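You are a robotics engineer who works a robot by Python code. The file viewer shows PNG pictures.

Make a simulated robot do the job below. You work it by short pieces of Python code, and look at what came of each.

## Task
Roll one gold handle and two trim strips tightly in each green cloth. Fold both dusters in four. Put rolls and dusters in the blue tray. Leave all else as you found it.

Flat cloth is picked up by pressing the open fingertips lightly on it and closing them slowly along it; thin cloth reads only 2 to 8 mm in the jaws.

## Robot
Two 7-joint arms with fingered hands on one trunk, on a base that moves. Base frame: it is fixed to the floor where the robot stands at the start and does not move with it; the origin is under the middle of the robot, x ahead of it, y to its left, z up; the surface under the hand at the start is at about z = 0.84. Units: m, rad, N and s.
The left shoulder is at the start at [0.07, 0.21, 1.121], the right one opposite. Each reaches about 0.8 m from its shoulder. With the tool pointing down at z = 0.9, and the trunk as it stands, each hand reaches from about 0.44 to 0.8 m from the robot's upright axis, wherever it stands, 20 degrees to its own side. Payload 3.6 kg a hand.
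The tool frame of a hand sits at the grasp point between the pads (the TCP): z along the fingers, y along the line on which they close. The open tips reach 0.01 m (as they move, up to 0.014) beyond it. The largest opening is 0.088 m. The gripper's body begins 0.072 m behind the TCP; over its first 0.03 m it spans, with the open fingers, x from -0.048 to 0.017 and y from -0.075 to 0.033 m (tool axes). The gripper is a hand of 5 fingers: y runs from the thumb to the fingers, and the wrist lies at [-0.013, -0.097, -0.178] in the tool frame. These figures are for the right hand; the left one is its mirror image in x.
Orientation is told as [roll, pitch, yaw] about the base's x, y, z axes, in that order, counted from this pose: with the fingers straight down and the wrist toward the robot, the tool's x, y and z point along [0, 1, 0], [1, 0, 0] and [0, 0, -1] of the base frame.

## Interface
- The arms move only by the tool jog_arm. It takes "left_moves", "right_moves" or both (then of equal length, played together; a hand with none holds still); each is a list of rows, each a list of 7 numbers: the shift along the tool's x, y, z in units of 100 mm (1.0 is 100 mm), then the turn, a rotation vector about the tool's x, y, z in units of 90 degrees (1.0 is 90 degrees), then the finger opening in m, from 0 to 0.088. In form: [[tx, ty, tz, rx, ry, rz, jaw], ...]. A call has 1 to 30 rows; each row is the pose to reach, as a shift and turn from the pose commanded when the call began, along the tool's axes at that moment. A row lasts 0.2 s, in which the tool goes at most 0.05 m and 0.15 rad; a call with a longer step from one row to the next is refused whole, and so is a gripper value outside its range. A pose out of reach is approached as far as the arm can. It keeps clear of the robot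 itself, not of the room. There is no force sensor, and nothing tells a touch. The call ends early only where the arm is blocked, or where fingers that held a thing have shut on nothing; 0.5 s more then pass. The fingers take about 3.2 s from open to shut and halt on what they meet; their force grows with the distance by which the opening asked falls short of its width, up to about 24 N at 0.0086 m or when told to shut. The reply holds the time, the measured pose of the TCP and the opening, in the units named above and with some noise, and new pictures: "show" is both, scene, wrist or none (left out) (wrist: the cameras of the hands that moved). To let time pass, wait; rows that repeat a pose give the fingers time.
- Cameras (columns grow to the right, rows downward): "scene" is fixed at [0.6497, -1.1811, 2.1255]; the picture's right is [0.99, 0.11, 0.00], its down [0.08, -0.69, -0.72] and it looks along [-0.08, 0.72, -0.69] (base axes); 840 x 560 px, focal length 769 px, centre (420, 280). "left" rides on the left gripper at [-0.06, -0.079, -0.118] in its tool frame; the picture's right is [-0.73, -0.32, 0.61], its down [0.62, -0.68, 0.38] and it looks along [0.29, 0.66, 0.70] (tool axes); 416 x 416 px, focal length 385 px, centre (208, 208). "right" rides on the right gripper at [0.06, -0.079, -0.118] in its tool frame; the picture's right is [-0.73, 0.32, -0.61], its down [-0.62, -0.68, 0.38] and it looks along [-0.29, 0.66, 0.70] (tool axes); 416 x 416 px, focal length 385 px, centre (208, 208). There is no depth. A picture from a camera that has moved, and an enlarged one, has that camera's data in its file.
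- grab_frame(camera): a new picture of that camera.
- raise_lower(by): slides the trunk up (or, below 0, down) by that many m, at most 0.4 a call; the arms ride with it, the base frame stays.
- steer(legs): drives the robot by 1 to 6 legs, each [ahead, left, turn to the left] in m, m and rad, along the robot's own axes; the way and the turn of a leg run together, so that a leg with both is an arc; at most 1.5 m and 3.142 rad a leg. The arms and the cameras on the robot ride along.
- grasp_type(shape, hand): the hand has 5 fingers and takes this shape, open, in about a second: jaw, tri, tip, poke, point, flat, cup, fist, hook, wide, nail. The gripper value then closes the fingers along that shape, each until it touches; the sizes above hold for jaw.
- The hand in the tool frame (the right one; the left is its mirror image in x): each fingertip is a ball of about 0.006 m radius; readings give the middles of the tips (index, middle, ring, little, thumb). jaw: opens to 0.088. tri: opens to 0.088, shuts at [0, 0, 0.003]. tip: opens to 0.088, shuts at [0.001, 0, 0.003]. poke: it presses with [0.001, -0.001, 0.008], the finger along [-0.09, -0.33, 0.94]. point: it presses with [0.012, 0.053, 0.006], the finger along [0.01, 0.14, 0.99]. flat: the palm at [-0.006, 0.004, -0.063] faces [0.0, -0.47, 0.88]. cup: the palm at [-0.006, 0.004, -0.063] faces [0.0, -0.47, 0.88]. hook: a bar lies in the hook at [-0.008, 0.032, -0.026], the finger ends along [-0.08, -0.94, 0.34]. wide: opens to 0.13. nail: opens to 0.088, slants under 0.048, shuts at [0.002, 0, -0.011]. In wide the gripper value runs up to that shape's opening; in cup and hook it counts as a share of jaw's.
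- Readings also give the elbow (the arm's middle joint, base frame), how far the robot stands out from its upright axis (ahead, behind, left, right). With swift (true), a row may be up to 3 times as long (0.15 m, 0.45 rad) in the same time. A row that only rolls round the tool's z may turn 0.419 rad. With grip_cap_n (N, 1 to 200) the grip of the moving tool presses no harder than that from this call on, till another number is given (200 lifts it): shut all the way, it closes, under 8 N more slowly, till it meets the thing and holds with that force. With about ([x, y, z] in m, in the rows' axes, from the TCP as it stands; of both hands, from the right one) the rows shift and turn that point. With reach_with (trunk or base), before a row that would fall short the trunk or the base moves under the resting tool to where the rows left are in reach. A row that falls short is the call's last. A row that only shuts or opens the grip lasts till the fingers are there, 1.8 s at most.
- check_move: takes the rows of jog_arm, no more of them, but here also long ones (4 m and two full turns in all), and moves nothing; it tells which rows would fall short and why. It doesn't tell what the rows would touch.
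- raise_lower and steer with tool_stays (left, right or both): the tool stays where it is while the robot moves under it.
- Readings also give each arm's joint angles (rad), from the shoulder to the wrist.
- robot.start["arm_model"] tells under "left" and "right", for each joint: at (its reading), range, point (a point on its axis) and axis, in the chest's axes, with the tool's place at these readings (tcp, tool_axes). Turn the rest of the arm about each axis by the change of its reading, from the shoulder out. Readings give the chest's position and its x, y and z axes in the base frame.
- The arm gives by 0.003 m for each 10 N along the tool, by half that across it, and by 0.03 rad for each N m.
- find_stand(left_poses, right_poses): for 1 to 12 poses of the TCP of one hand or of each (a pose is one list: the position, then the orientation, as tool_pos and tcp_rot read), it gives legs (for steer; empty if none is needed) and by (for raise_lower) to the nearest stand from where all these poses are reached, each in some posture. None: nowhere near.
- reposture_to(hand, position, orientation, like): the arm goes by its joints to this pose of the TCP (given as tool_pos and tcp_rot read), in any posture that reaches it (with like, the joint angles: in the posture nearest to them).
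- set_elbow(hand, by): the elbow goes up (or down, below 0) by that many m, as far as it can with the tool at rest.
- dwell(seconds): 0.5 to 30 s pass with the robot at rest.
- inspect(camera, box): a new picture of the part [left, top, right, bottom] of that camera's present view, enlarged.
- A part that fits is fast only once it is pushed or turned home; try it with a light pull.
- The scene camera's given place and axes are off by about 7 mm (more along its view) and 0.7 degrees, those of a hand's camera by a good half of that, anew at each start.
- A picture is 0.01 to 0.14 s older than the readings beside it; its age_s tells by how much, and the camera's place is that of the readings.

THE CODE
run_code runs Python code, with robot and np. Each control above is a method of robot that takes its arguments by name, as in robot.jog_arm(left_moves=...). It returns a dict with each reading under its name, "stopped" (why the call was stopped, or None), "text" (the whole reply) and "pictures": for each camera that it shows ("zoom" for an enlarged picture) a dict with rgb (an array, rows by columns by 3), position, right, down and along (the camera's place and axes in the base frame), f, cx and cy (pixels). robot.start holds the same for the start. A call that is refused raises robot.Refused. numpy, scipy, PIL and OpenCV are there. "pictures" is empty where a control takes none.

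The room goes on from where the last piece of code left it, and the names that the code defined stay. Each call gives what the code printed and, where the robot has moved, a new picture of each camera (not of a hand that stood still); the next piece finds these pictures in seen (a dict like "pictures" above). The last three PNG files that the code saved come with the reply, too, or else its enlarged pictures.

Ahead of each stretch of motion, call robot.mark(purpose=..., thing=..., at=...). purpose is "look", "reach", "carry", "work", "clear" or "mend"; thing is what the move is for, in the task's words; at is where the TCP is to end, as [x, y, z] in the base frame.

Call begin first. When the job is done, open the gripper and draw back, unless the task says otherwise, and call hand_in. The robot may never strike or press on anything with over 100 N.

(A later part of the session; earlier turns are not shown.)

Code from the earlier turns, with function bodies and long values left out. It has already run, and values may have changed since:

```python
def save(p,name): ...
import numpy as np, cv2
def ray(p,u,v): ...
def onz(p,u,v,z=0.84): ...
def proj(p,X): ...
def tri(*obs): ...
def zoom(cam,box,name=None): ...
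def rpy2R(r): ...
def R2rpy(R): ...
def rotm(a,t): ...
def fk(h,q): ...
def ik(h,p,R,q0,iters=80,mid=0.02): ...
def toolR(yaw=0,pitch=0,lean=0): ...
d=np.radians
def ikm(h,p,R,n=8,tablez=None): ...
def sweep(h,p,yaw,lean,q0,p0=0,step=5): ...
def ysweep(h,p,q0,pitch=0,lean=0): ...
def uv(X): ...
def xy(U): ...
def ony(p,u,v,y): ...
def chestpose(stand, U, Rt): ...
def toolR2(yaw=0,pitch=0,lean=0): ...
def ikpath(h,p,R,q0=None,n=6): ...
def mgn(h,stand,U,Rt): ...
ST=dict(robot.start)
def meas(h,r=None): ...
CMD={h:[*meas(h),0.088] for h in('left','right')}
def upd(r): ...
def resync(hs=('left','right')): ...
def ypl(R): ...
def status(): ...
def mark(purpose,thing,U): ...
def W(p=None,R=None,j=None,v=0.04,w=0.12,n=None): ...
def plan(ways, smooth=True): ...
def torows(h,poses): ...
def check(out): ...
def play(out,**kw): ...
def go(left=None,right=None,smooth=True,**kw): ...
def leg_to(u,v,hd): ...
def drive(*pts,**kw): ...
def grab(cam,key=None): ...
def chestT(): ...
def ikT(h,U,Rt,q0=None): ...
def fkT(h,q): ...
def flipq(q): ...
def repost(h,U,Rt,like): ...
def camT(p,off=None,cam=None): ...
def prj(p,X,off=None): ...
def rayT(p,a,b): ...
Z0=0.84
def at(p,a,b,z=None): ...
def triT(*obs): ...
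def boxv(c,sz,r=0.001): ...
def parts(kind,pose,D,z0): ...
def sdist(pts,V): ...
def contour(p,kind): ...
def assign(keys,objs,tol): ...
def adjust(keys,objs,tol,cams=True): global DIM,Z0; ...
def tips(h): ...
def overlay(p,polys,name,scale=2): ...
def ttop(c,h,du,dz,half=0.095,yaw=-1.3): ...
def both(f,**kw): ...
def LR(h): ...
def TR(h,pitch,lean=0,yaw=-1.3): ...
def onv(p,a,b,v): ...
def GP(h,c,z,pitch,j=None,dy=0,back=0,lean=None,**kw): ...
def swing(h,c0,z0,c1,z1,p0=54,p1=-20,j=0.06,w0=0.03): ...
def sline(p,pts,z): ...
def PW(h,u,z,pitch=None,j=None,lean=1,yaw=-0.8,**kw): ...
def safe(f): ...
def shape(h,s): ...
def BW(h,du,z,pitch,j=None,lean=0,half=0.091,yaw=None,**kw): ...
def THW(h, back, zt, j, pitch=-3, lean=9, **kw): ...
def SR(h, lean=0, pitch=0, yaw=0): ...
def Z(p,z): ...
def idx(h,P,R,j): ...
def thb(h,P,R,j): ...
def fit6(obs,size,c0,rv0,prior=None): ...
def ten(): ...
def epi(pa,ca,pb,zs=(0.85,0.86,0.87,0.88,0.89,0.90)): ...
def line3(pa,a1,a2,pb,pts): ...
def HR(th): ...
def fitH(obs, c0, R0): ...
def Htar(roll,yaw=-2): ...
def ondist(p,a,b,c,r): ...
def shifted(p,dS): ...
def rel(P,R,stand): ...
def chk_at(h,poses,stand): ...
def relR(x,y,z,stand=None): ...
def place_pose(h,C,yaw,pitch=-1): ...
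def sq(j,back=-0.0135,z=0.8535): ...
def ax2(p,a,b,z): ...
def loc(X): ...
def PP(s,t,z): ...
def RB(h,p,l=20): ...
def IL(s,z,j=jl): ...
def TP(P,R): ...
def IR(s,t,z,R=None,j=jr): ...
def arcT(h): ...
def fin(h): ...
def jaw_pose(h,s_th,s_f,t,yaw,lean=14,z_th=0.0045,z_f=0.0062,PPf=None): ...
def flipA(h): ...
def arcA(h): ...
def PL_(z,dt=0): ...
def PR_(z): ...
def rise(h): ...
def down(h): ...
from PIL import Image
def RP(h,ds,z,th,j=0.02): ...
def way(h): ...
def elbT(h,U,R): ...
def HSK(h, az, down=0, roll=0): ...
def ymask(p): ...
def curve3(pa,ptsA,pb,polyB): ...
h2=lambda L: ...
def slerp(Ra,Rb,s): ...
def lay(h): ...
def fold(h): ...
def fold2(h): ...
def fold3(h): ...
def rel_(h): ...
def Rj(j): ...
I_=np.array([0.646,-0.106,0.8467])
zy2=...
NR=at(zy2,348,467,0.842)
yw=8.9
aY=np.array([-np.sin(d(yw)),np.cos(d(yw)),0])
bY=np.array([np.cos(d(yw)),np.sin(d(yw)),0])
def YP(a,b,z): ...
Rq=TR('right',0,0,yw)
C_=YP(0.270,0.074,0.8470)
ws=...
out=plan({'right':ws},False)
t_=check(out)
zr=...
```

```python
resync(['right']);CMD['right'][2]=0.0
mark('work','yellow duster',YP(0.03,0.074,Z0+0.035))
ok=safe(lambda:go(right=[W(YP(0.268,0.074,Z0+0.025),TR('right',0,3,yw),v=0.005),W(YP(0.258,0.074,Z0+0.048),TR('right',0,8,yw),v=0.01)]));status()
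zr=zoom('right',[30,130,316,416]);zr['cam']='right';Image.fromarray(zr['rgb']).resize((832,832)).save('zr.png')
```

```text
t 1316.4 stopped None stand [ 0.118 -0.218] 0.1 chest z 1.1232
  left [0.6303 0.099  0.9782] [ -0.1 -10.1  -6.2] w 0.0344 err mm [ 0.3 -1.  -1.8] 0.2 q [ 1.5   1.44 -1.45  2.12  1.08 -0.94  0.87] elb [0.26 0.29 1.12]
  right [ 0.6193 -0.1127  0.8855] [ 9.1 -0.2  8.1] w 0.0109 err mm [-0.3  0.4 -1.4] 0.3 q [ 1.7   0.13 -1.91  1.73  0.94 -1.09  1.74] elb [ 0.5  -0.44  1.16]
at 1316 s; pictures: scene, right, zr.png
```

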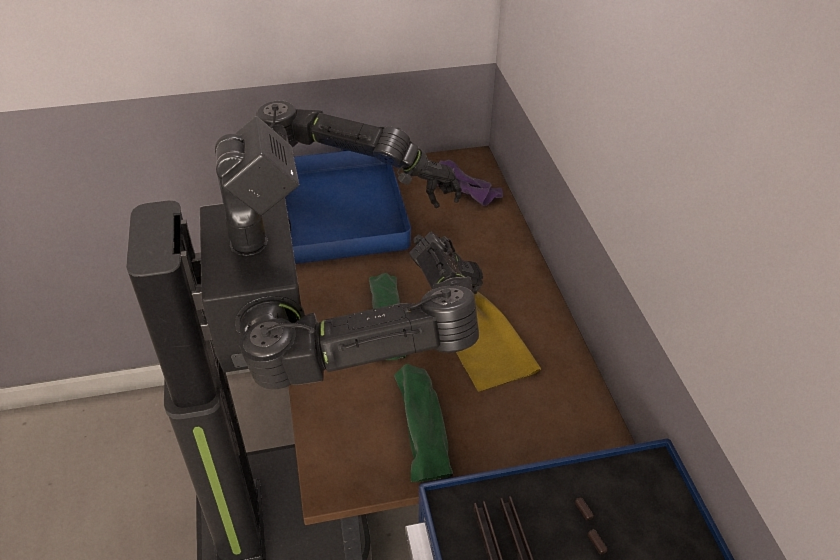

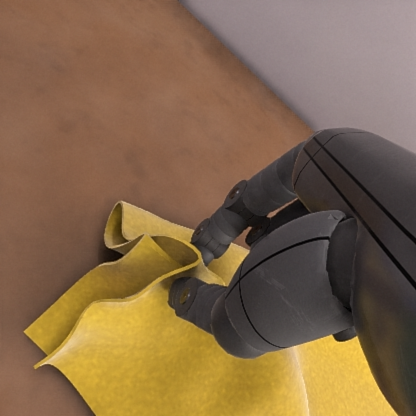

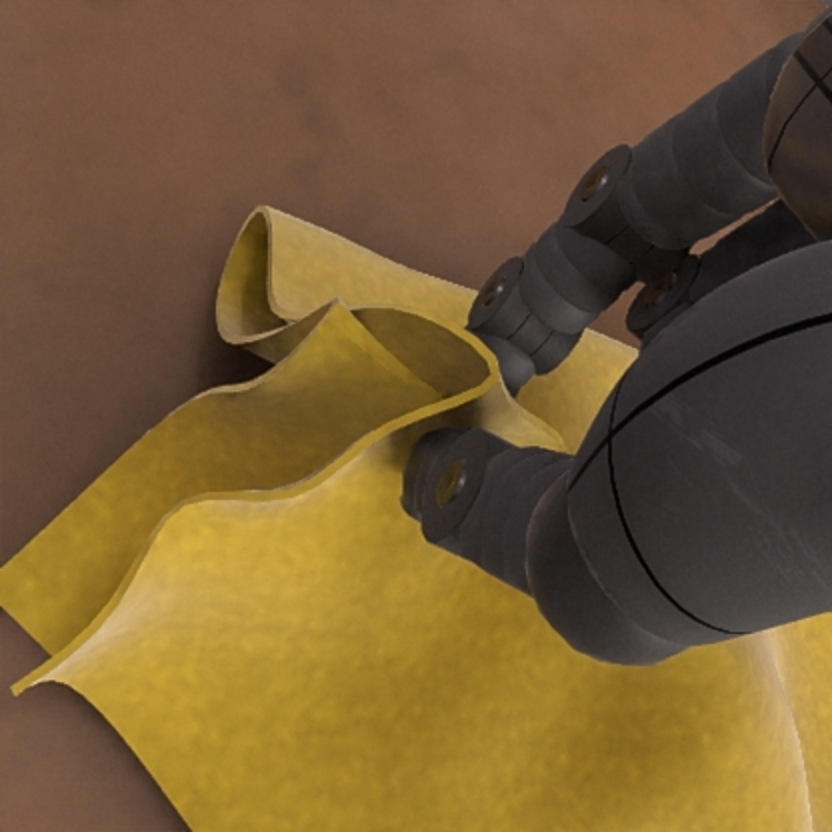

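```python
ws=[W(YP(0.228,0.074,Z0+0.086),TR('right',0,16,yw),v=0.014),W(YP(0.188,0.074,Z0+0.113),TR('right',0,26,yw),v=0.014),W(YP(0.148,0.074,Z0+0.121),TR('right',0,36,yw),v=0.014)]
out=plan({'right':ws});t_=check(out);print(t_[:60],len(out['right']))
if t_.startswith('every row'):
    ok=safe(lambda:play(out));status()
    zy2=zoom('scene',[410,260,590,420],'zy2.png');zy2['cam']='scene'
```

```text
every row is in reach
right fingertips at the last pose, as  11
t 1319.1 stopped None stand [ 0.118 -0.218] 0.1 chest z 1.1226
  left [0.6302 0.0988 0.9783] [ -0.1 -10.1  -6.2] w 0.0344 err mm [ 0.2 -1.2 -1.7] 0.2 q [ 1.5   1.44 -1.45  2.12  1.08 -0.94  0.87] elb [0.26 0.29 1.12]
  right [ 0.6367 -0.222   0.9585] [ 9.1 -0.4 36.1] w 0.0087 err mm [ 0.  -0.2 -1.4] 0.5 q [ 1.7   0.73 -1.81  1.98  1.03 -0.64  1.62] elb [ 0.43 -0.61  1.15]
at 1319 s; pictures: scene, right, zy2.png
```

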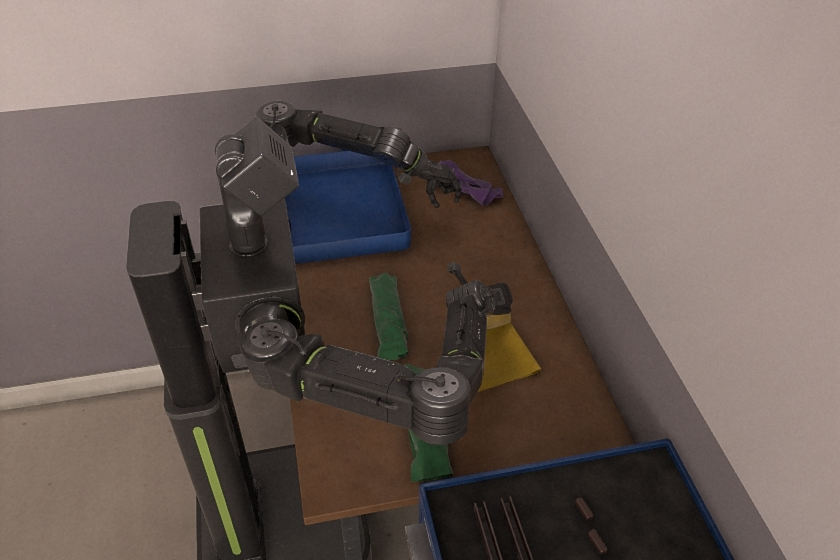

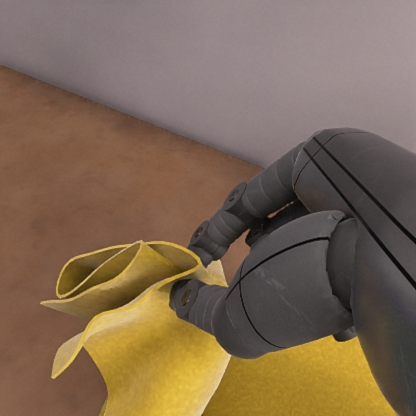

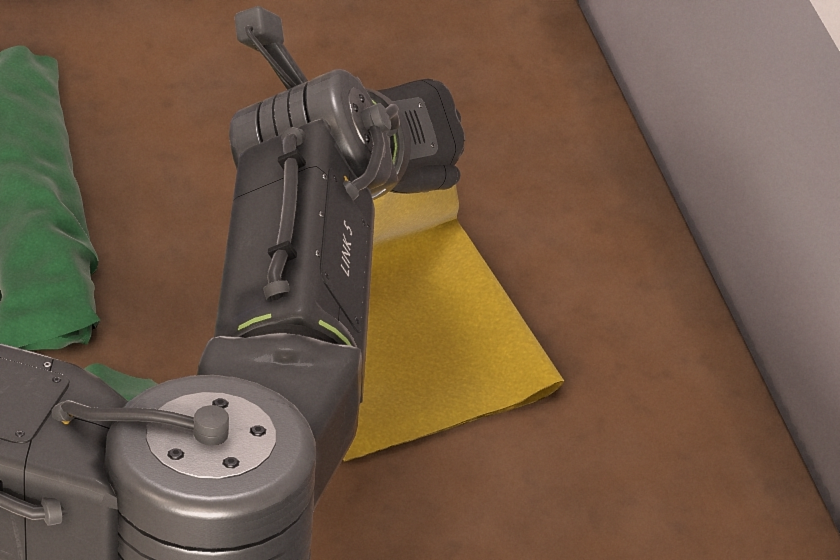

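```python
NR=at(zy2,343,461,0.842);FR=at(zy2,564,382,0.849);print(NR,FR)
M_=np.c_[aY,bY]
for nm,c,zz in [('bend far',(458,220),0.85),('bend mid',(378,243),0.847),('FR',(564,382),0.849),('end mid',(450,428),0.842)]: print(nm,((at(zy2,*c,zz)-NR)@M_).round(4))
print('pinch',((tips('right')[[0,4]].mean(0)-NR)@M_).round(4))
for ln in (38,45,52):
    print(ln,elbT('right',YP(0.035,0.074,Z0+0.035),TR('right',0,ln,yw)))
```

```text
[ 0.5847 -0.3745  0.842 ] [ 0.7326 -0.3501  0.849 ]
bend far [0.1466 0.1491]
bend mid [0.1496 0.0931]
FR [0.0012 0.1499]
end mid [-0.0008  0.0714]
pinch [0.1454 0.076 ]
38 (array([ 0.377, -0.667,  1.07 ]), np.float64(0.0), np.float64(0.66))
45 (array([ 0.371, -0.671,  1.065]), np.float64(0.0), np.float64(0.7))
52 (array([ 0.364, -0.672,  1.05 ]), np.float64(0.0), np.float64(0.74))
at 1319 s; pictures: none, as the robot has not moved
```

```python
ws=[W(YP(0.118,0.074,Z0+0.112),TR('right',0,42,yw),v=0.014),W(YP(0.083,0.074,Z0+0.085),TR('right',0,46,yw),v=0.014),W(YP(0.053,0.074,Z0+0.06),TR('right',0,47,yw),v=0.014),W(YP(0.032,0.074,Z0+0.04),TR('right',0,47,yw),v=0.012)]
out=plan({'right':ws});t_=check(out);print(t_[:60],len(out['right']))
if t_.startswith('every row'):
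    ok=safe(lambda:play(out));status()
    zy2=zoom('scene',[440,300,570,410],'zy2.png');zy2['cam']='scene'
```

```text
every row is in reach
right fingertips at the last pose, as  12
t 1322.3 stopped None stand [ 0.118 -0.218] 0.1 chest z 1.1234
  left [0.6302 0.0984 0.9785] [ -0.1 -10.1  -6.1] w 0.0344 err mm [ 0.2 -1.6 -1.5] 0.2 q [ 1.5   1.44 -1.45  2.12  1.08 -0.94  0.87] elb [0.26 0.29 1.12]
  right [ 0.6535 -0.3319  0.8768] [ 9.2 -0.1 47. ] w 0.0087 err mm [ 0.6 -0.5 -2.1] 0.3 q [ 1.52  0.98 -1.94  1.81  1.73 -0.2   0.74] elb [ 0.38 -0.67  1.1 ]
at 1322 s; pictures: scene, right, zy2.png
```

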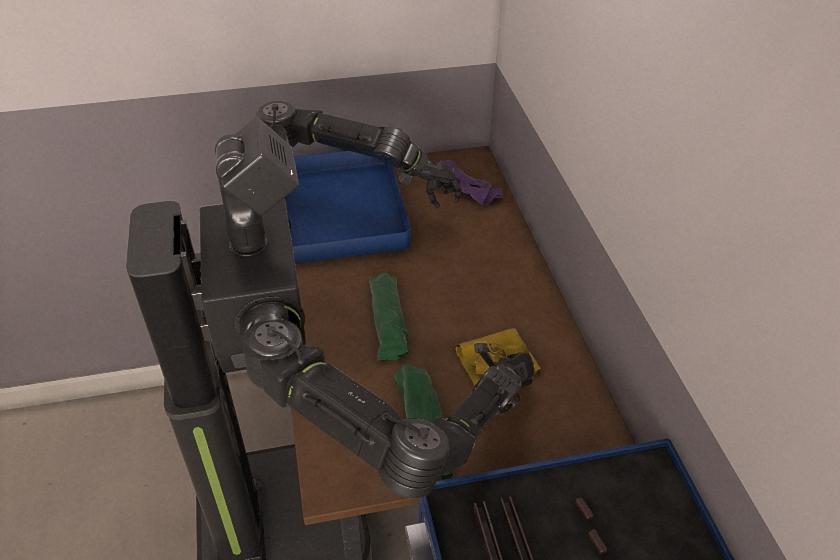

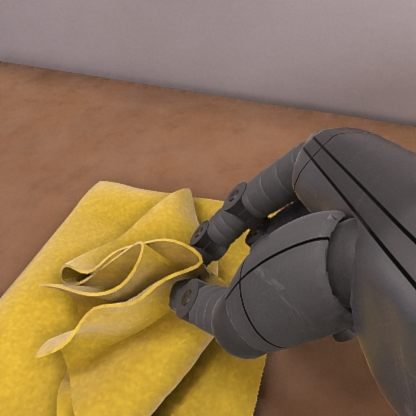

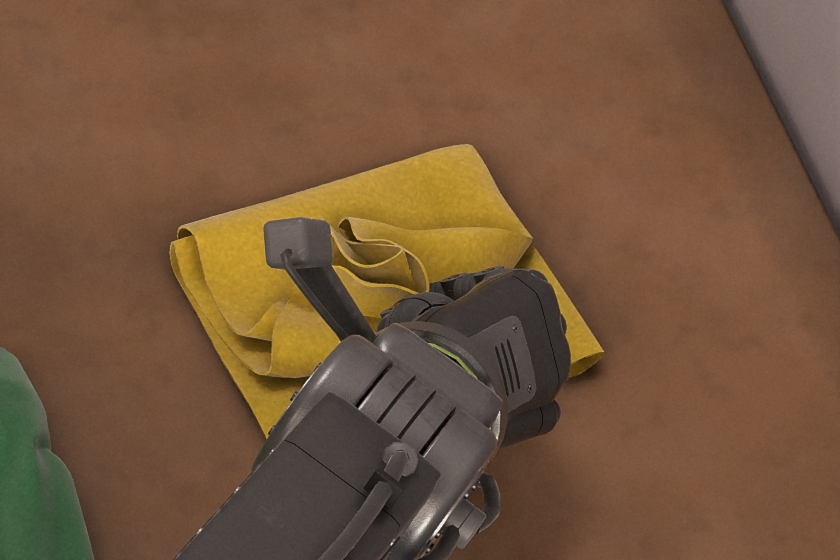

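```python
mark('clear','yellow duster',YP(-0.06,0.06,Z0+0.11))
Rq=TR('right',0,47,yw)
ws=[W(YP(0.026,0.074,Z0+0.042),Rq,0.014,n=2),W(YP(0.018,0.074,Z0+0.042),Rq,0.032,n=3),W(YP(-0.02,0.074,Z0+0.042),Rq,0.036,v=0.012),W(YP(-0.055,0.07,Z0+0.06),TR('right',0,38,yw),v=0.018),W(YP(-0.06,0.02,Z0+0.125),TR('right',-5,25,yw),v=0.03)]
out=plan({'right':ws});t_=check(out);print(t_[:60],len(out['right']))
if t_.startswith('every row'):
    ok=safe(lambda:play(out));status()
    zy2=zoom('scene',[440,300,570,410],'zy2.png');zy2['cam']='scene'
```

```text
every row is in reach
right fingertips at the last pose, as  15
t 1326.2 stopped None stand [ 0.119 -0.218] 0.1 chest z 1.1229
  left [0.6303 0.098  0.9785] [ -0.1 -10.1  -6.1] w 0.0344 err mm [ 0.3 -2.  -1.5] 0.2 q [ 1.5   1.44 -1.45  2.12  1.08 -0.94  0.87] elb [0.26 0.29 1.12]
  right [ 0.6142 -0.4318  0.962 ] [ 8.9 -5.2 25. ] w 0.036 err mm [ 0.5 -1.2 -1.9] 0.2 q [ 1.75  1.32 -1.82  2.12  1.36 -0.66  0.87] elb [ 0.29 -0.72  1.13]
at 1326 s; pictures: scene, right, zy2.png
```

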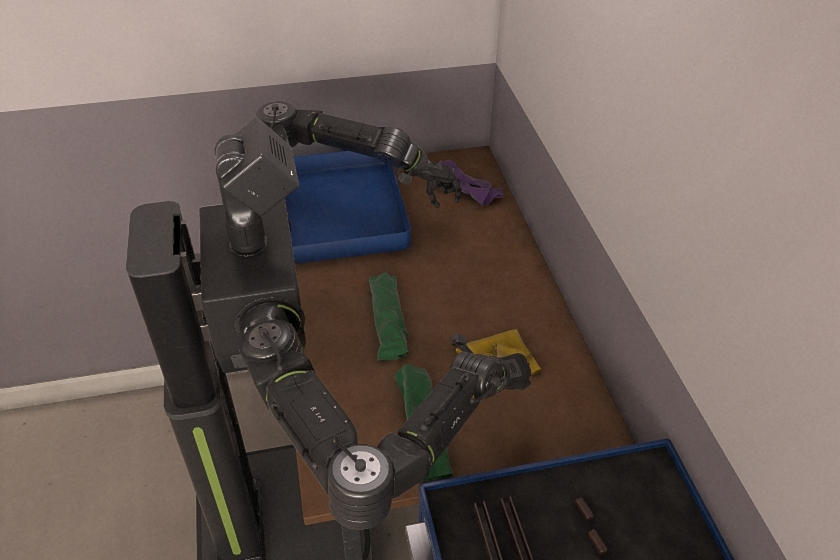

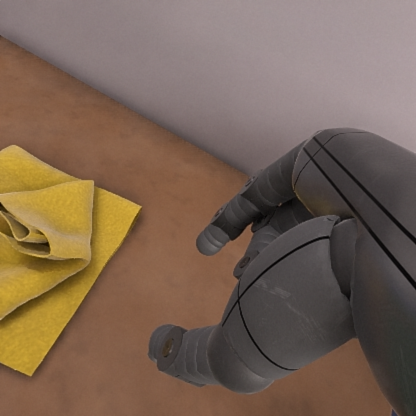

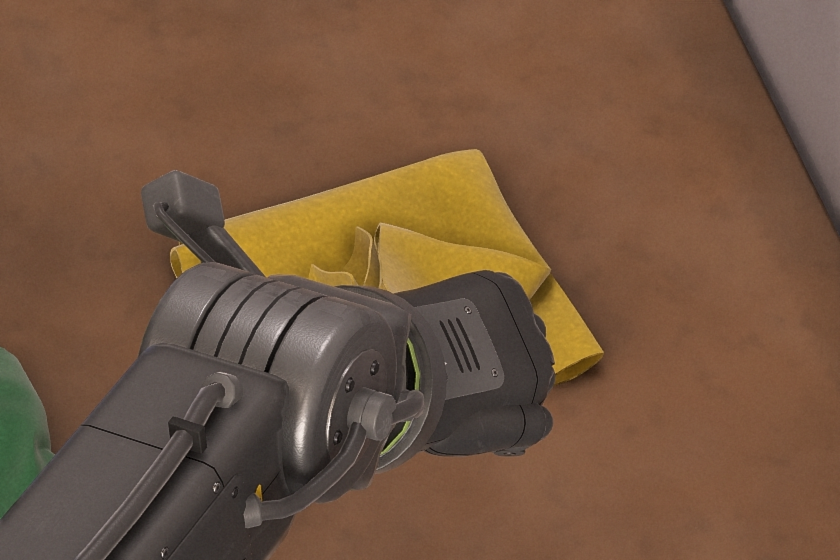

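```python
mark('mend','yellow duster',YP(0.02,0.04,Z0+0.10))
out=plan({'right':[W(YP(0.02,0.035,Z0+0.10),TR('right',0,18,yw),0.014,v=0.02)]});t_=check(out);print(t_[:60],len(out['right']))
if t_.startswith('every row'):
    ok=safe(lambda:play(out));status()
    zy2=zoom('scene',[440,300,570,410],'zy2.png');zy2['cam']='scene'
    zr=zoom('right',[0,130,286,416]);zr['cam']='right';Image.fromarray(zr['rgb']).resize((832,832)).save('zr.png')
```

```text
every row is in reach
right fingertips at the last pose, as  5
t 1327.7 stopped None stand [ 0.118 -0.218] 0.1 chest z 1.1224
  left [0.6302 0.0983 0.9785] [ -0.1 -10.1  -6.1] w 0.0344 err mm [ 0.2 -1.7 -1.5] 0.2 q [ 1.5   1.44 -1.45  2.12  1.08 -0.94  0.87] elb [0.26 0.29 1.12]
  right [ 0.6166 -0.3498  0.9371] [ 9.2 -0.3 18. ] w 0.0143 err mm [ 0.3 -0.5 -1.8] 0.4 q [ 1.74  1.02 -1.84  2.13  1.1  -0.84  1.26] elb [ 0.37 -0.68  1.15]
at 1328 s; pictures: scene, right, zy2.png, zr.png
```

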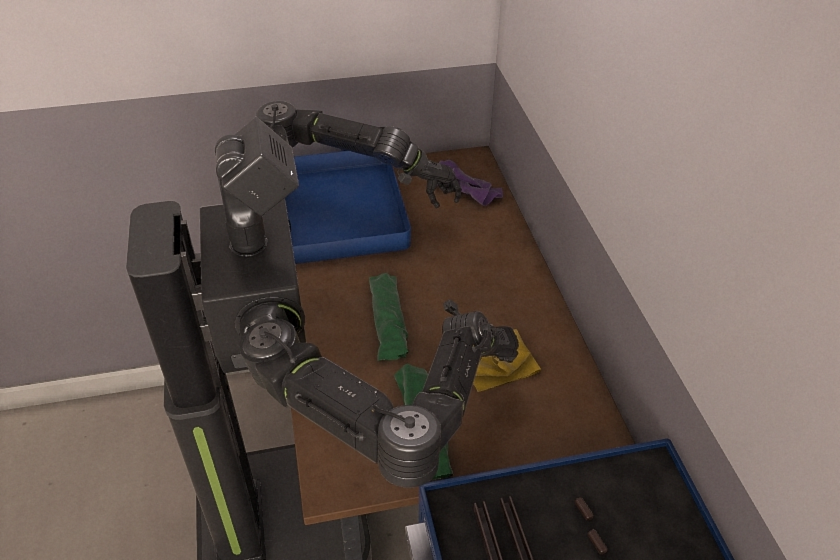

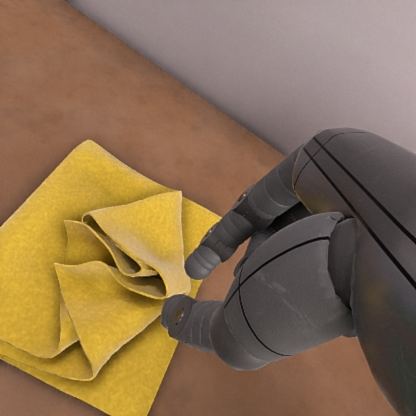

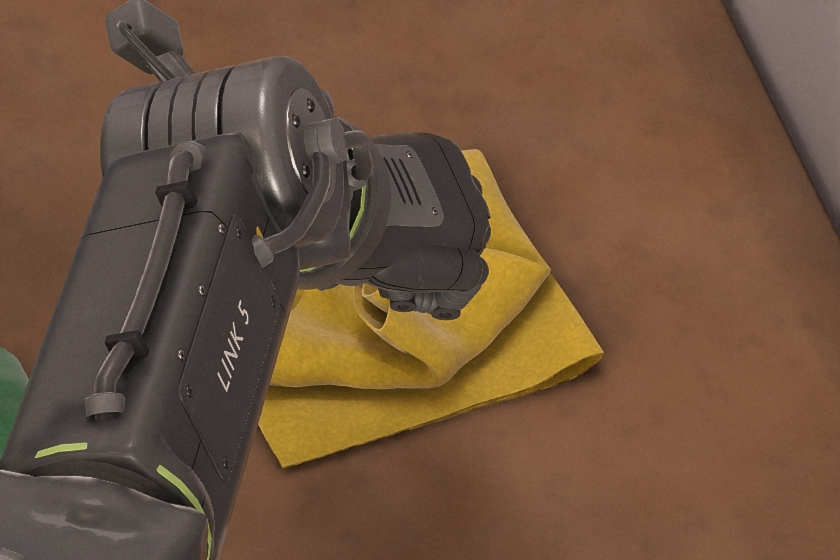

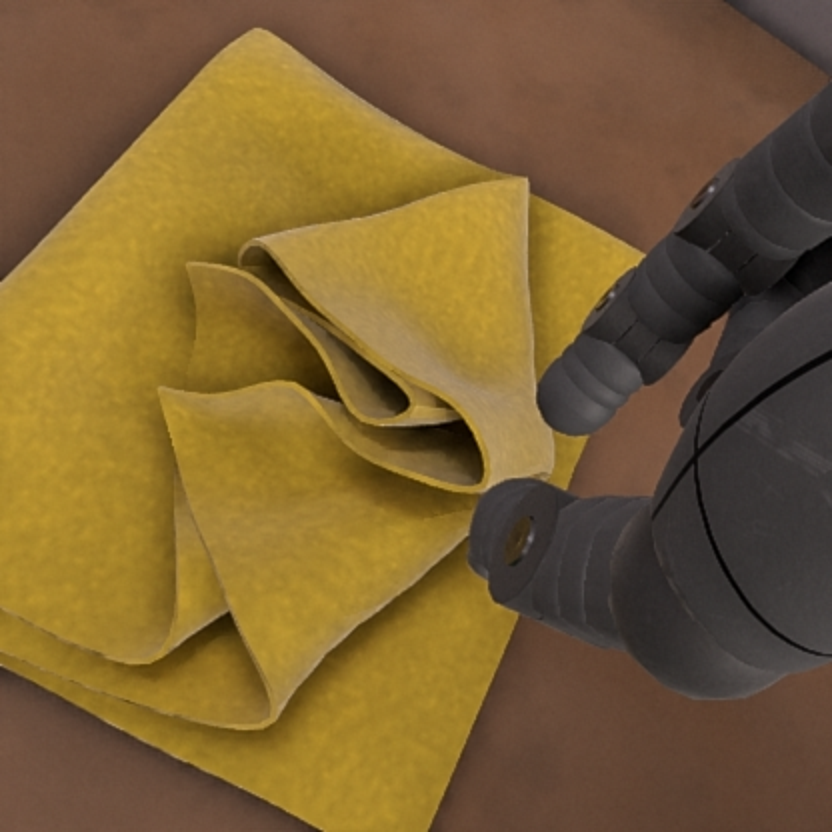

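```python
NR=at(zy2,282,468,0.842)
def Y3(X): return np.r_[((X-NR)@M_),X[2]-Z0].round(4)
for nm,s_,r_ in [('crease corner',(380,224),(245,250)),('outer near corner',(358,227),(188,263)),('inner near corner',(310,266),(160,390)),('far fold end',(550,272),(527,178)),('nose',(440,386),(552,470)),('far-left',(478,150),(255,28)),('hem pleat',(388,345),(485,485))]:
    X,e=triT((zy2,*s_),(zr,r_[0]/2,r_[1]/2));print(nm,Y3(X),e)
print('NR',NR,'FR',Y3(at(zy2,604,352,0.849)))
for nm,c,zz in [('outer near fold',(150,660),0.852),('inner near fold',(270,722),0.852),('outer edge mid',(178,480),0.865)]: print(nm,Y3(at(zr,c[0]/2,c[1]/2,zz)))
print('near-left',Y3(at(zy2,176,247,0.85)))
```

```text
crease corner [0.0884 0.0846 0.0257] [0.0013, 0.0013]
outer near corner [0.0981 0.08   0.0164] [0.0004, 0.0004]
inner near corner [0.0864 0.0522 0.0155] [0.0001, 0.0001]
far fold end [0.0451 0.1466 0.0167] [0.0003, 0.0003]
nose [0.0087 0.0773 0.0133] [0.0013, 0.0013]
far-left [0.125  0.1527 0.0101] [0.0001, 0.0001]
hem pleat [0.0221 0.0574 0.033 ] [0.0005, 0.0005]
NR [ 0.5843 -0.3749  0.842 ] FR [0.0016 0.1503 0.0101]
outer near fold [0.0598 0.0092 0.0131]
inner near fold [0.0364 0.0091 0.0131]
outer edge mid [0.0717 0.0342 0.0261]
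near-left [0.1208 0.0042 0.0111]
at 1328 s; pictures: none, as the robot has not moved
```

```python
Rq=TR('right',0,22,yw);C_=YP(0.030,0.070,Z0+0.0205)
ws=[W(TP(C_+[0,-0.01,0.035],Rq),Rq,0.048,v=0.02),W(TP(C_,Rq),v=0.01),W(j=0.0,n=10),W(n=1)]
out=plan({'right':ws},False);t_=check(out);print(t_[:60],len(out['right']))
mark('mend','yellow duster',C_)
if t_.startswith('every row'):
    ok=safe(lambda:play(out,grip_cap_n=7));status();print(ST['right_fingertips'])
    zr=zoom('right',[0,130,286,416]);zr['cam']='right';Image.fromarray(zr['rgb']).resize((832,832)).save('zr.png')
```

```text
every row is in reach
right fingertips at the last pose, as  18
t 1333.6 stopped None stand [ 0.118 -0.218] 0.1 chest z 1.1224
  left [0.6302 0.0985 0.9784] [ -0.1 -10.1  -6.1] w 0.0344 err mm [ 0.2 -1.5 -1.6] 0.2 q [ 1.5   1.44 -1.45  2.12  1.08 -0.94  0.87] elb [0.26 0.29 1.12]
  right [ 0.6497 -0.3361  0.8604] [ 9.3 -0.2 21.9] w 0.0105 err mm [ 0.7 -0.5 -1.8] 0.4 q [ 1.52  0.91 -1.84  1.93  0.96 -0.65  1.29] elb [ 0.4  -0.66  1.1 ]
[[0.0012, 0.0074, 0.0019], [-0.0072, -0.0028, -0.0488], [-0.021, -0.0037, -0.0551], [-0.0311, -0.0049, -0.0601], [0.0008, -0.0075, 0.0011]]
at 1334 s; pictures: scene, right, zr.png
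```

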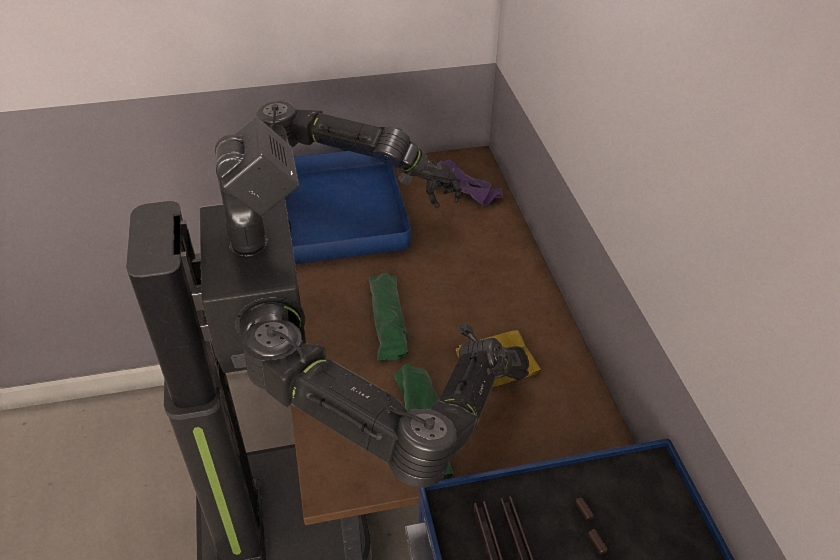

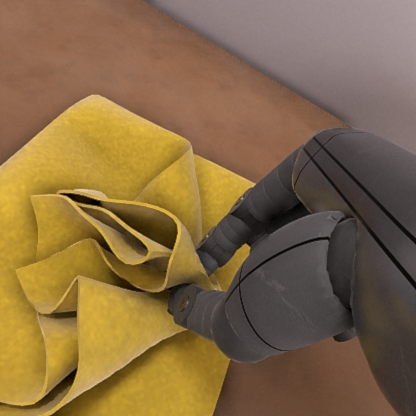

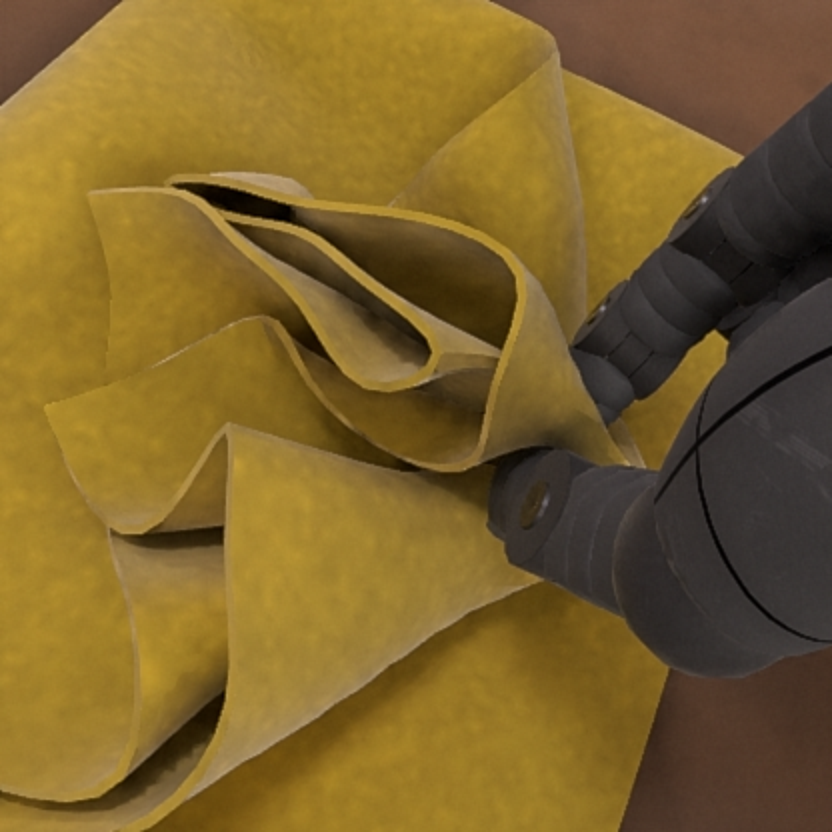

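```python
CMD['right'][2]=0.0
mark('mend','yellow duster',YP(0.26,0.072,Z0+0.035))
pts=[(0.04,0.045,22),(0.065,0.085,22),(0.10,0.112,18),(0.14,0.122,12),(0.19,0.102,5),(0.23,0.068,0),(0.262,0.036,-4)]
ws=[W(YP(a,0.072,Z0+h_),TR('right',0,l_,yw),v=0.018) for a,h_,l_ in pts]
ws+=[W(YP(0.266,0.072,Z0+0.033),None,0.016,n=2),W(YP(0.268,0.072,Z0+0.036),None,0.036,n=3),W(YP(0.255,0.068,Z0+0.085),TR('right',0,0,yw+15),0.05,v=0.022),W(YP(0.15,0.062,Z0+0.10),SR('right',0,0,yw-10),0.07,v=0.03)]
out=plan({'right':ws});t_=check(out);print(t_[:200],len(out['right']))
if t_.startswith('every row'):
    ok=safe(lambda:play(out));status()
    zy2=zoom('scene',[410,260,590,420],'zy2.png');zy2['cam']='scene'
```

```text
every row is in reach
right fingertips at the last pose, as now bent (base frame): [[0.656, -0.003, 0.935], [0.666, -0.009, 0.986], [0.68, -0.007, 0.992], [0.69, -0.005, 0.996], [0.66, -0.016, 0.936]] 38
t 1342.5 stopped None stand [ 0.118 -0.218] 0.1 chest z 1.1223
  left [0.6302 0.0991 0.9782] [ -0.1 -10.1  -6.2] w 0.0344 err mm [ 0.2 -0.9 -1.8] 0.2 q [ 1.51  1.44 -1.46  2.12  1.08 -0.94  0.87] elb [0.26 0.29 1.12]
  right [ 0.6222 -0.2173  0.9371] [89.2 -0.2 -0.1] w 0.0698 err mm [-0.2 -0.1 -1.8] 0.4 q [ 1.62  0.53 -1.66  1.61  1.96 -0.94 -0.6 ] elb [ 0.47 -0.56  1.13]
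at 1343 s; pictures: scene, right, zy2.png
```

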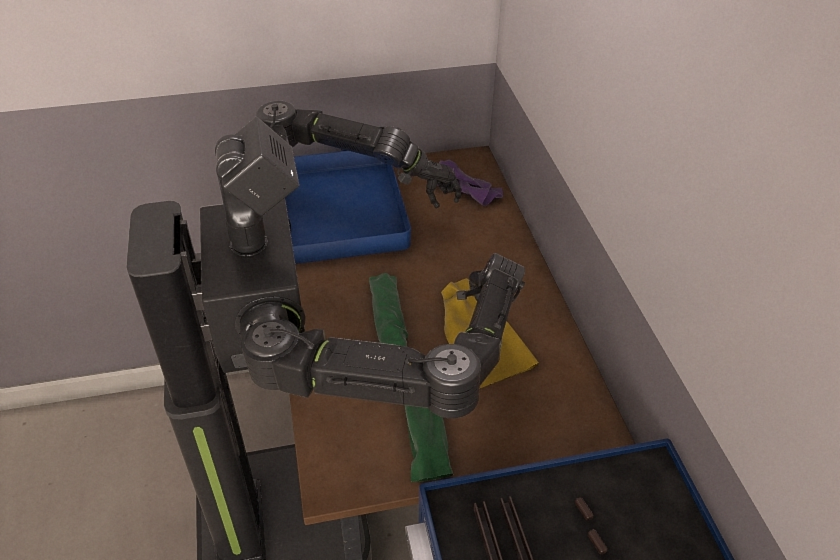

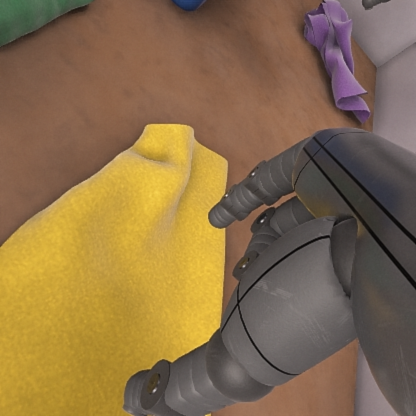

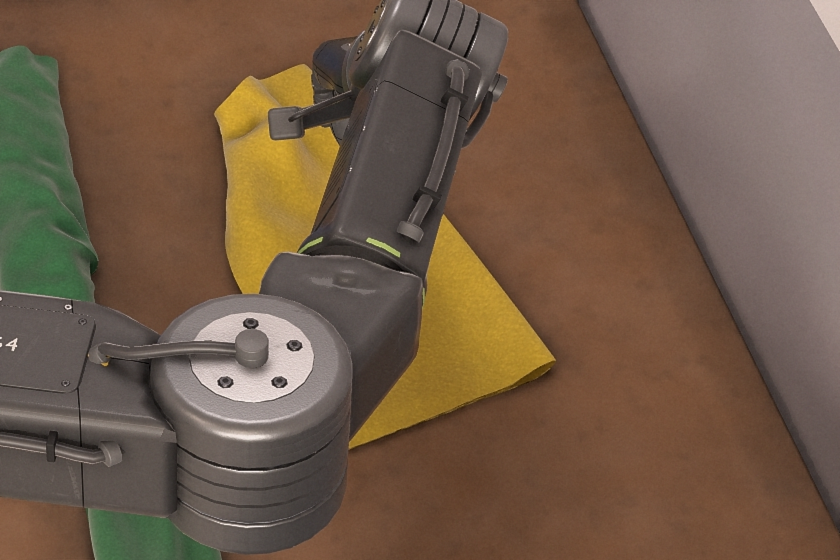

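```python
pr=grab('right')
FR=at(zy2,556,362,0.848);e_=at(zy2,350,448,0.842);c_=at(zy2,445,215,0.85);n_=at(zy2,243,290,0.844)
print(FR,e_,c_,n_)
bY=(FR-e_);bY[2]=0;bY/=np.linalg.norm(bY);y1=np.degrees(np.arctan2(bY[1],bY[0]));aa=c_-FR;y2=np.degrees(np.arctan2(-aa[0],aa[1]));print(y1,y2)
yw=(y1+y2)/2;aY=np.array([-np.sin(d(yw)),np.cos(d(yw)),0]);bY=np.array([np.cos(d(yw)),np.sin(d(yw)),0]);M_=np.c_[aY,bY]
NR=FR-0.15*bY;NR[2]=0.842
print('e',Y3(e_),'near',Y3(n_),Y3(at(zy2,225,240,0.846)),Y3(at(zy2,226,165,0.85)))
for c,zz in [((0,246),0.845),((50,205),0.847),((100,170),0.85),((135,145),0.85),((147,124),0.855),((193,126),0.86),((228,160),0.85),((224,260),0.85),((218,325),0.85),((212,414),0.85),((150,250),0.85)]: print(c,Y3(at(pr,*c,zz)))
```

```text
[ 0.7334 -0.3331  0.848 ] [ 0.5916 -0.3659  0.842 ] [ 0.7024 -0.2004  0.85  ] [ 0.5588 -0.2301  0.844 ]
13.008923663693478 13.16453107608709
e [0.0002 0.0044 0.0031] near [0.1398 0.0033 0.0051] [0.1817 0.0116 0.0071] [0.2384 0.0411 0.0111]
(0, 246) [0.1577 0.0048 0.0061]
(50, 205) [0.1905 0.0182 0.0081]
(100, 170) [0.2274 0.0365 0.0111]
(135, 145) [0.2619 0.0528 0.0111]
(147, 124) [0.2815 0.0546 0.0161]
(193, 126) [0.303  0.0894 0.0211]
(228, 160) [0.3036 0.1352 0.0111]
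(224, 260) [0.2093 0.145  0.0111]
(218, 325) [0.1607 0.147  0.0111]
(212, 414) [0.1076 0.151  0.0111]
(150, 250) [0.1902 0.0847 0.0111]
at 1343 s; pictures: none, as the robot has not moved
```

```python
Rq=SR('right',0,-0.5,yw);C_=YP(0.150,0.076,0.8470);print(C_)
ws=[W(TP(C_+[0,0,0.016],Rq),Rq,0.06,v=0.025),W(TP(C_,Rq),v=0.005),W(n=1),W(TP(C_+[0,0,-0.0008],Rq),None,0.0,n=13),W(n=2)]
for w_ in ws:
    if w_['p'] is not None: w_['p']=w_['p']+[0,0,0.0]
resync(['right'])
out=plan({'right':ws},False);t_=check(out);print(t_[:160],len(out['right']))
mark('reach','yellow duster',C_)
if t_.startswith('every row'):
    ok=safe(lambda:play(out,grip_cap_n=12));status();print(tips('right')[[0,4]].round(4),ST['right_fingertips'])
```

```text
[ 0.6274 -0.2037  0.847 ]
every row is in reach
right fingertips at the last pose, as now bent (base frame): [[0.639, 0.041, 0.846], [0.668, 0.006, 0.888], [0.681, 0.011, 0.896], [0.689, 23
t 1349.6 stopped None stand [ 0.118 -0.218] 0.1 chest z 1.1232
  left [0.6301 0.0989 0.9783] [ -0.1 -10.1  -6.2] w 0.0344 err mm [ 0.1 -1.1 -1.7] 0.2 q [ 1.51  1.44 -1.46  2.12  1.08 -0.94  0.87] elb [0.26 0.29 1.12]
  right [ 0.6274 -0.2041  0.8503] [103.   -0.6   0. ] w 0.0124 err mm [-0.  -0.4  1.1] 0.1 q [ 1.42  0.4  -1.65  1.38  2.01 -0.99 -1.01] elb [ 0.48 -0.52  1.08]
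[[ 0.625  -0.1979  0.848 ]
 [ 0.6274 -0.2104  0.8501]] [[0.0009, 0.0066, 0.0024], [-0.0074, -0.0013, -0.0489], [-0.0207, -0.0039, -0.055], [-0.031, -0.0055, -0.0594], [0.0014, -0.0061, 0.0001]]
at 1350 s; pictures: scene, right
```

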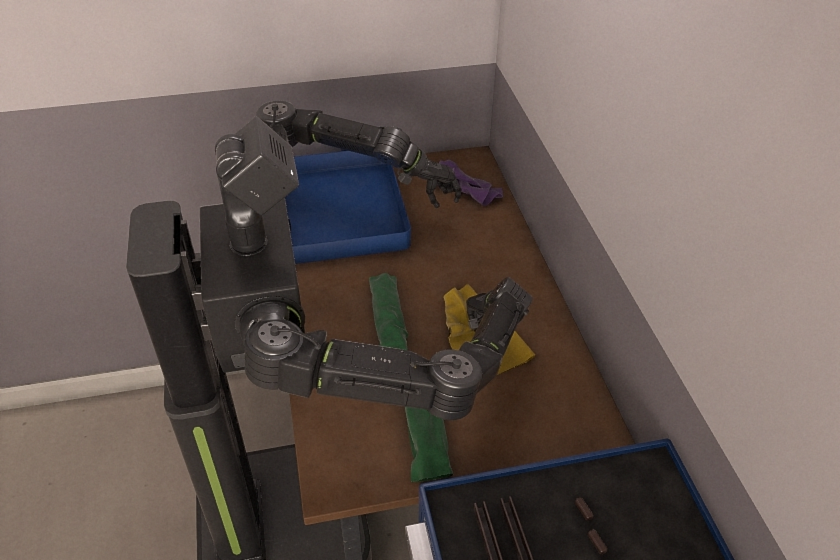

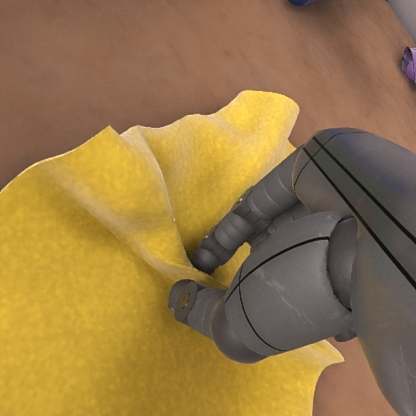

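```python
resync(['right']);CMD['right'][2]=0.0
mark('work','yellow duster',(0.645,-0.25,Z0+0.19))
p=CMD['right'][0]
ws=[W(p+[0,0,0.025],v=0.006),W((0.63,-0.21,Z0+0.11),SR('right',0,-4,yw-3),v=0.016),W((0.645,-0.25,Z0+0.19),SR('right',0,-10,3),v=0.02)]
out=plan({'right':ws});t_=check(out);print(t_[:160],len(out['right']))
if t_.startswith('every row'):
    ok=safe(lambda:play(out));status()
    zy2=zoom('scene',[420,230,600,390],'zy2.png');zy2['cam']='scene'
```

```text
every row is in reach
right fingertips at the last pose, as now bent (base frame): [[0.687, -0.026, 1.027], [0.7, -0.038, 1.076], [0.715, -0.037, 1.082], [0.725 15
t 1353.2 stopped None stand [ 0.118 -0.218] 0.1 chest z 1.1233
  left [0.6303 0.0988 0.9782] [ -0.1 -10.1  -6.2] w 0.0344 err mm [ 0.3 -1.2 -1.8] 0.2 q [ 1.51  1.44 -1.46  2.12  1.08 -0.94  0.87] elb [0.26 0.29 1.12]
  right [ 0.6451 -0.2495  1.0278] [93.1 -9.9  0. ] w 0.0099 err mm [ 0.1  0.5 -1.1] 0.1 q [ 1.62  0.6  -1.44  1.48  2.17 -1.13 -0.83] elb [ 0.46 -0.58  1.14]
at 1353 s; pictures: scene, right, zy2.png
```

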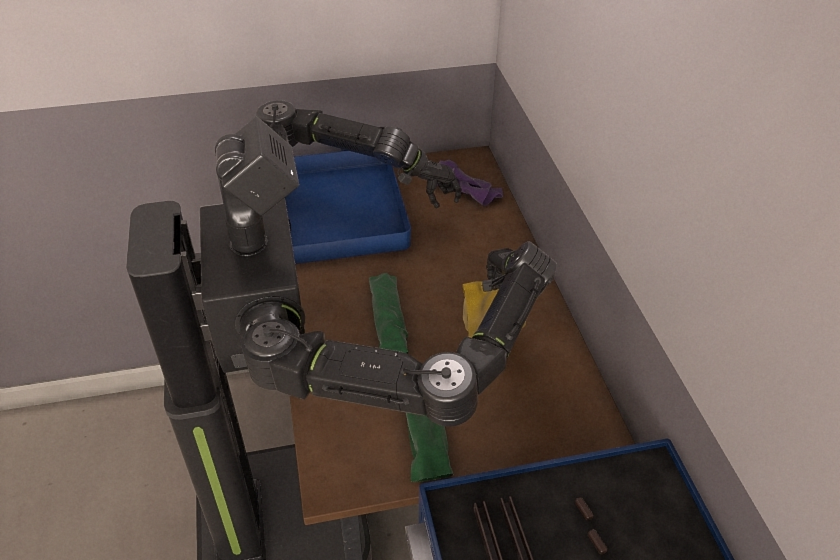

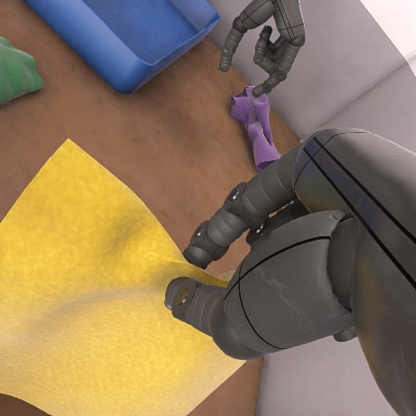

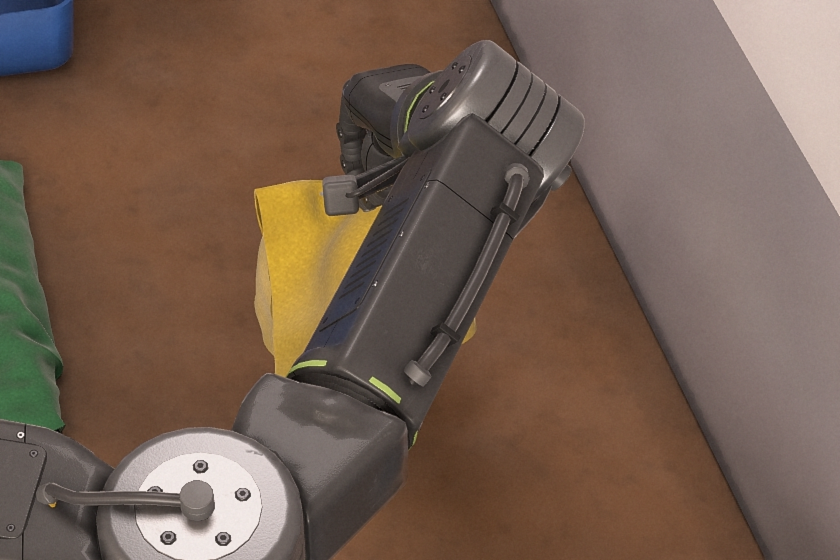

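```python
ws=[W((0.70,-0.33,Z0+0.19),TR('right',-6,4,45),v=0.025,w=0.1),W((0.75,-0.425,Z0+0.175),TR('right',-8,0,0),v=0.025,w=0.1)]
out=plan({'right':ws});t_=check(out);print(t_[:160],len(out['right']))
mark('work','yellow duster',(0.595,-0.425,Z0+0.025))
if t_.startswith('every row'):
    ok=safe(lambda:play(out));status()
    zy2=zoom('scene',[500,290,640,420],'zy2.png');zy2['cam']='scene'
```

```text
every row is in reach
right fingertips at the last pose, as now bent (base frame): [[0.851, -0.159, 1.013], [0.84, -0.174, 1.062], [0.841, -0.188, 1.068], [0.84 17
t 1358.7 stopped None stand [ 0.118 -0.218] 0.1 chest z 1.1236
  left [0.6302 0.0985 0.9783] [ -0.1 -10.1  -6.1] w 0.0344 err mm [ 0.2 -1.5 -1.7] 0.2 q [ 1.51  1.44 -1.46  2.12  1.07 -0.94  0.87] elb [0.26 0.29 1.12]
  right [ 0.7503 -0.4243  1.0144] [ 0.  -8.4 -0.2] w 0.0096 err mm [0.3 0.7 0.5] 0.5 q [ 1.95  0.8  -1.92  1.69  1.13 -0.99  1.07] elb [ 0.41 -0.63  1.2 ]
at 1359 s; pictures: scene, right, zy2.png
```

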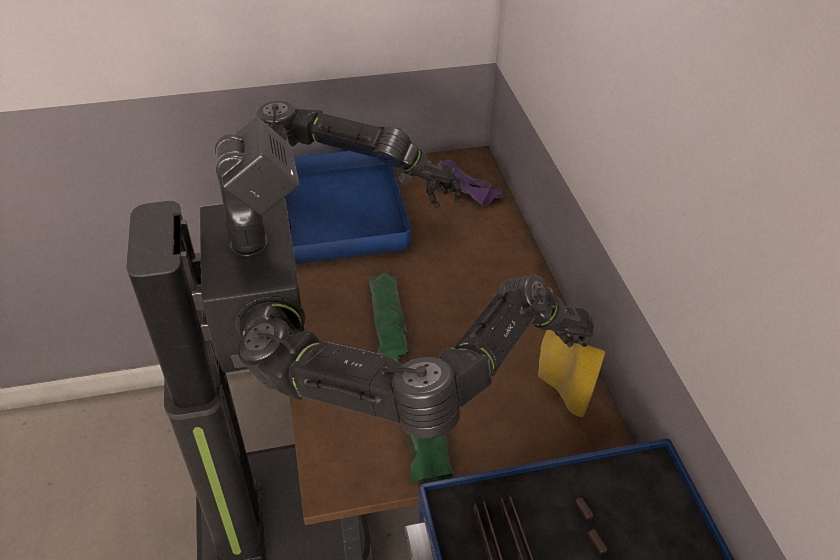

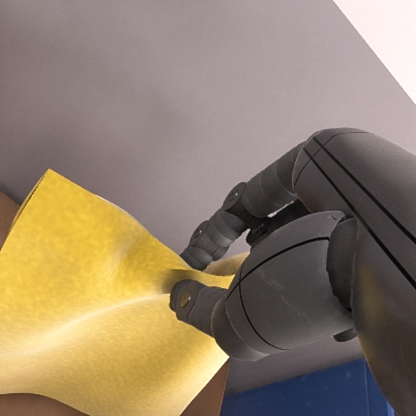

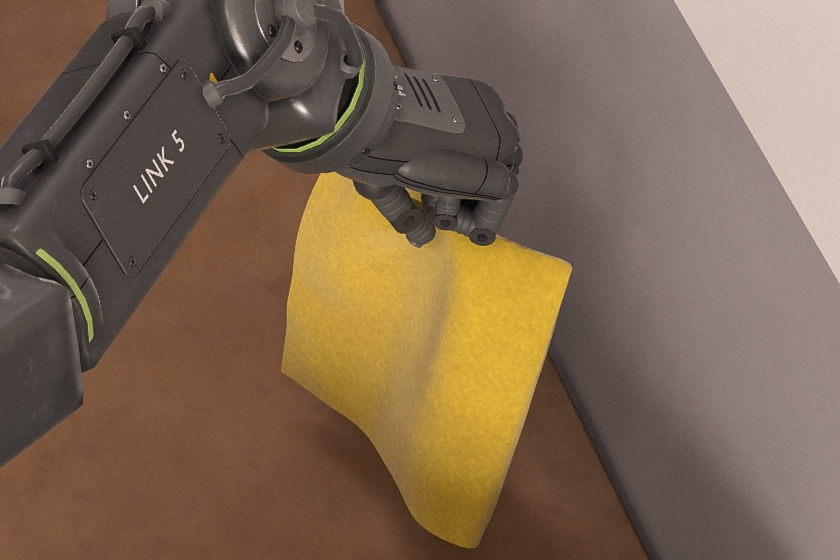

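```python
print(at(zy2,572,265,1.015).round(3),at(zy2,477,548,0.875).round(3),at(zy2,283,372,0.875).round(3),at(zy2,325,175,1.015).round(3))
pts=[(0.752,0.148,-10),(0.73,0.127,-14),(0.69,0.10,-22),(0.645,0.068,-30),(0.61,0.042,-33),(0.592,0.027,-33)]
ws=[W((u_,-0.425,Z0+h_),TR('right',p_,0,0),v=0.014) for u_,h_,p_ in pts]
out=plan({'right':ws});t_=check(out);print(t_[:160],len(out['right']))
p,R,_=out['right'][-1];print('body low',[(p+R@[x,-0.075,z_]).round(3).tolist() for x in(0.0,) for z_ in(-0.072,-0.102)],'wrist',(p+R@[-0.013,-0.097,-0.178]).round(3),elbT('right',p,R))
if t_.startswith('every row'):
    ok=safe(lambda:play(out));status()
    zy2=zoom('scene',[460,330,610,450],'zy2.png');zy2['cam']='scene'
```

```text
[ 0.804 -0.461  1.015] [ 0.764 -0.506  0.875] [ 0.71  -0.387  0.875] [ 0.715 -0.386  1.015]
every row is in reach
right fingertips at the last pose, as now bent (base frame): [[0.701, -0.208, 0.867], [0.672, -0.23, 0.906], [0.671, -0.246, 0.909], [0.67 19
body low [[0.49, -0.425, 0.885], [0.474, -0.425, 0.911]] wrist [ 0.414 -0.438  0.962] (array([ 0.308, -0.7  ,  1.036]), np.float64(0.0001), np.float64(0.14))
t 1364.0 stopped None stand [ 0.118 -0.218] 0.1 chest z 1.1223
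  left [0.6303 0.0983 0.9784] [ -0.1 -10.1  -6.1] w 0.0344 err mm [ 0.3 -1.7 -1.6] 0.2 q [ 1.51  1.44 -1.46  2.12  1.08 -0.94  0.87] elb [0.26 0.29 1.12]
  right [ 0.5922 -0.4251  0.8659] [  0.  -33.1  -0.2] w 0.0096 err mm [ 0.2 -0.1 -0. ] 0.3 q [ 1.42  1.11 -2.09  2.39 -0.28 -1.3   1.88] elb [ 0.34 -0.69  1.08]
at 1364 s; pictures: scene, right, zy2.png
```

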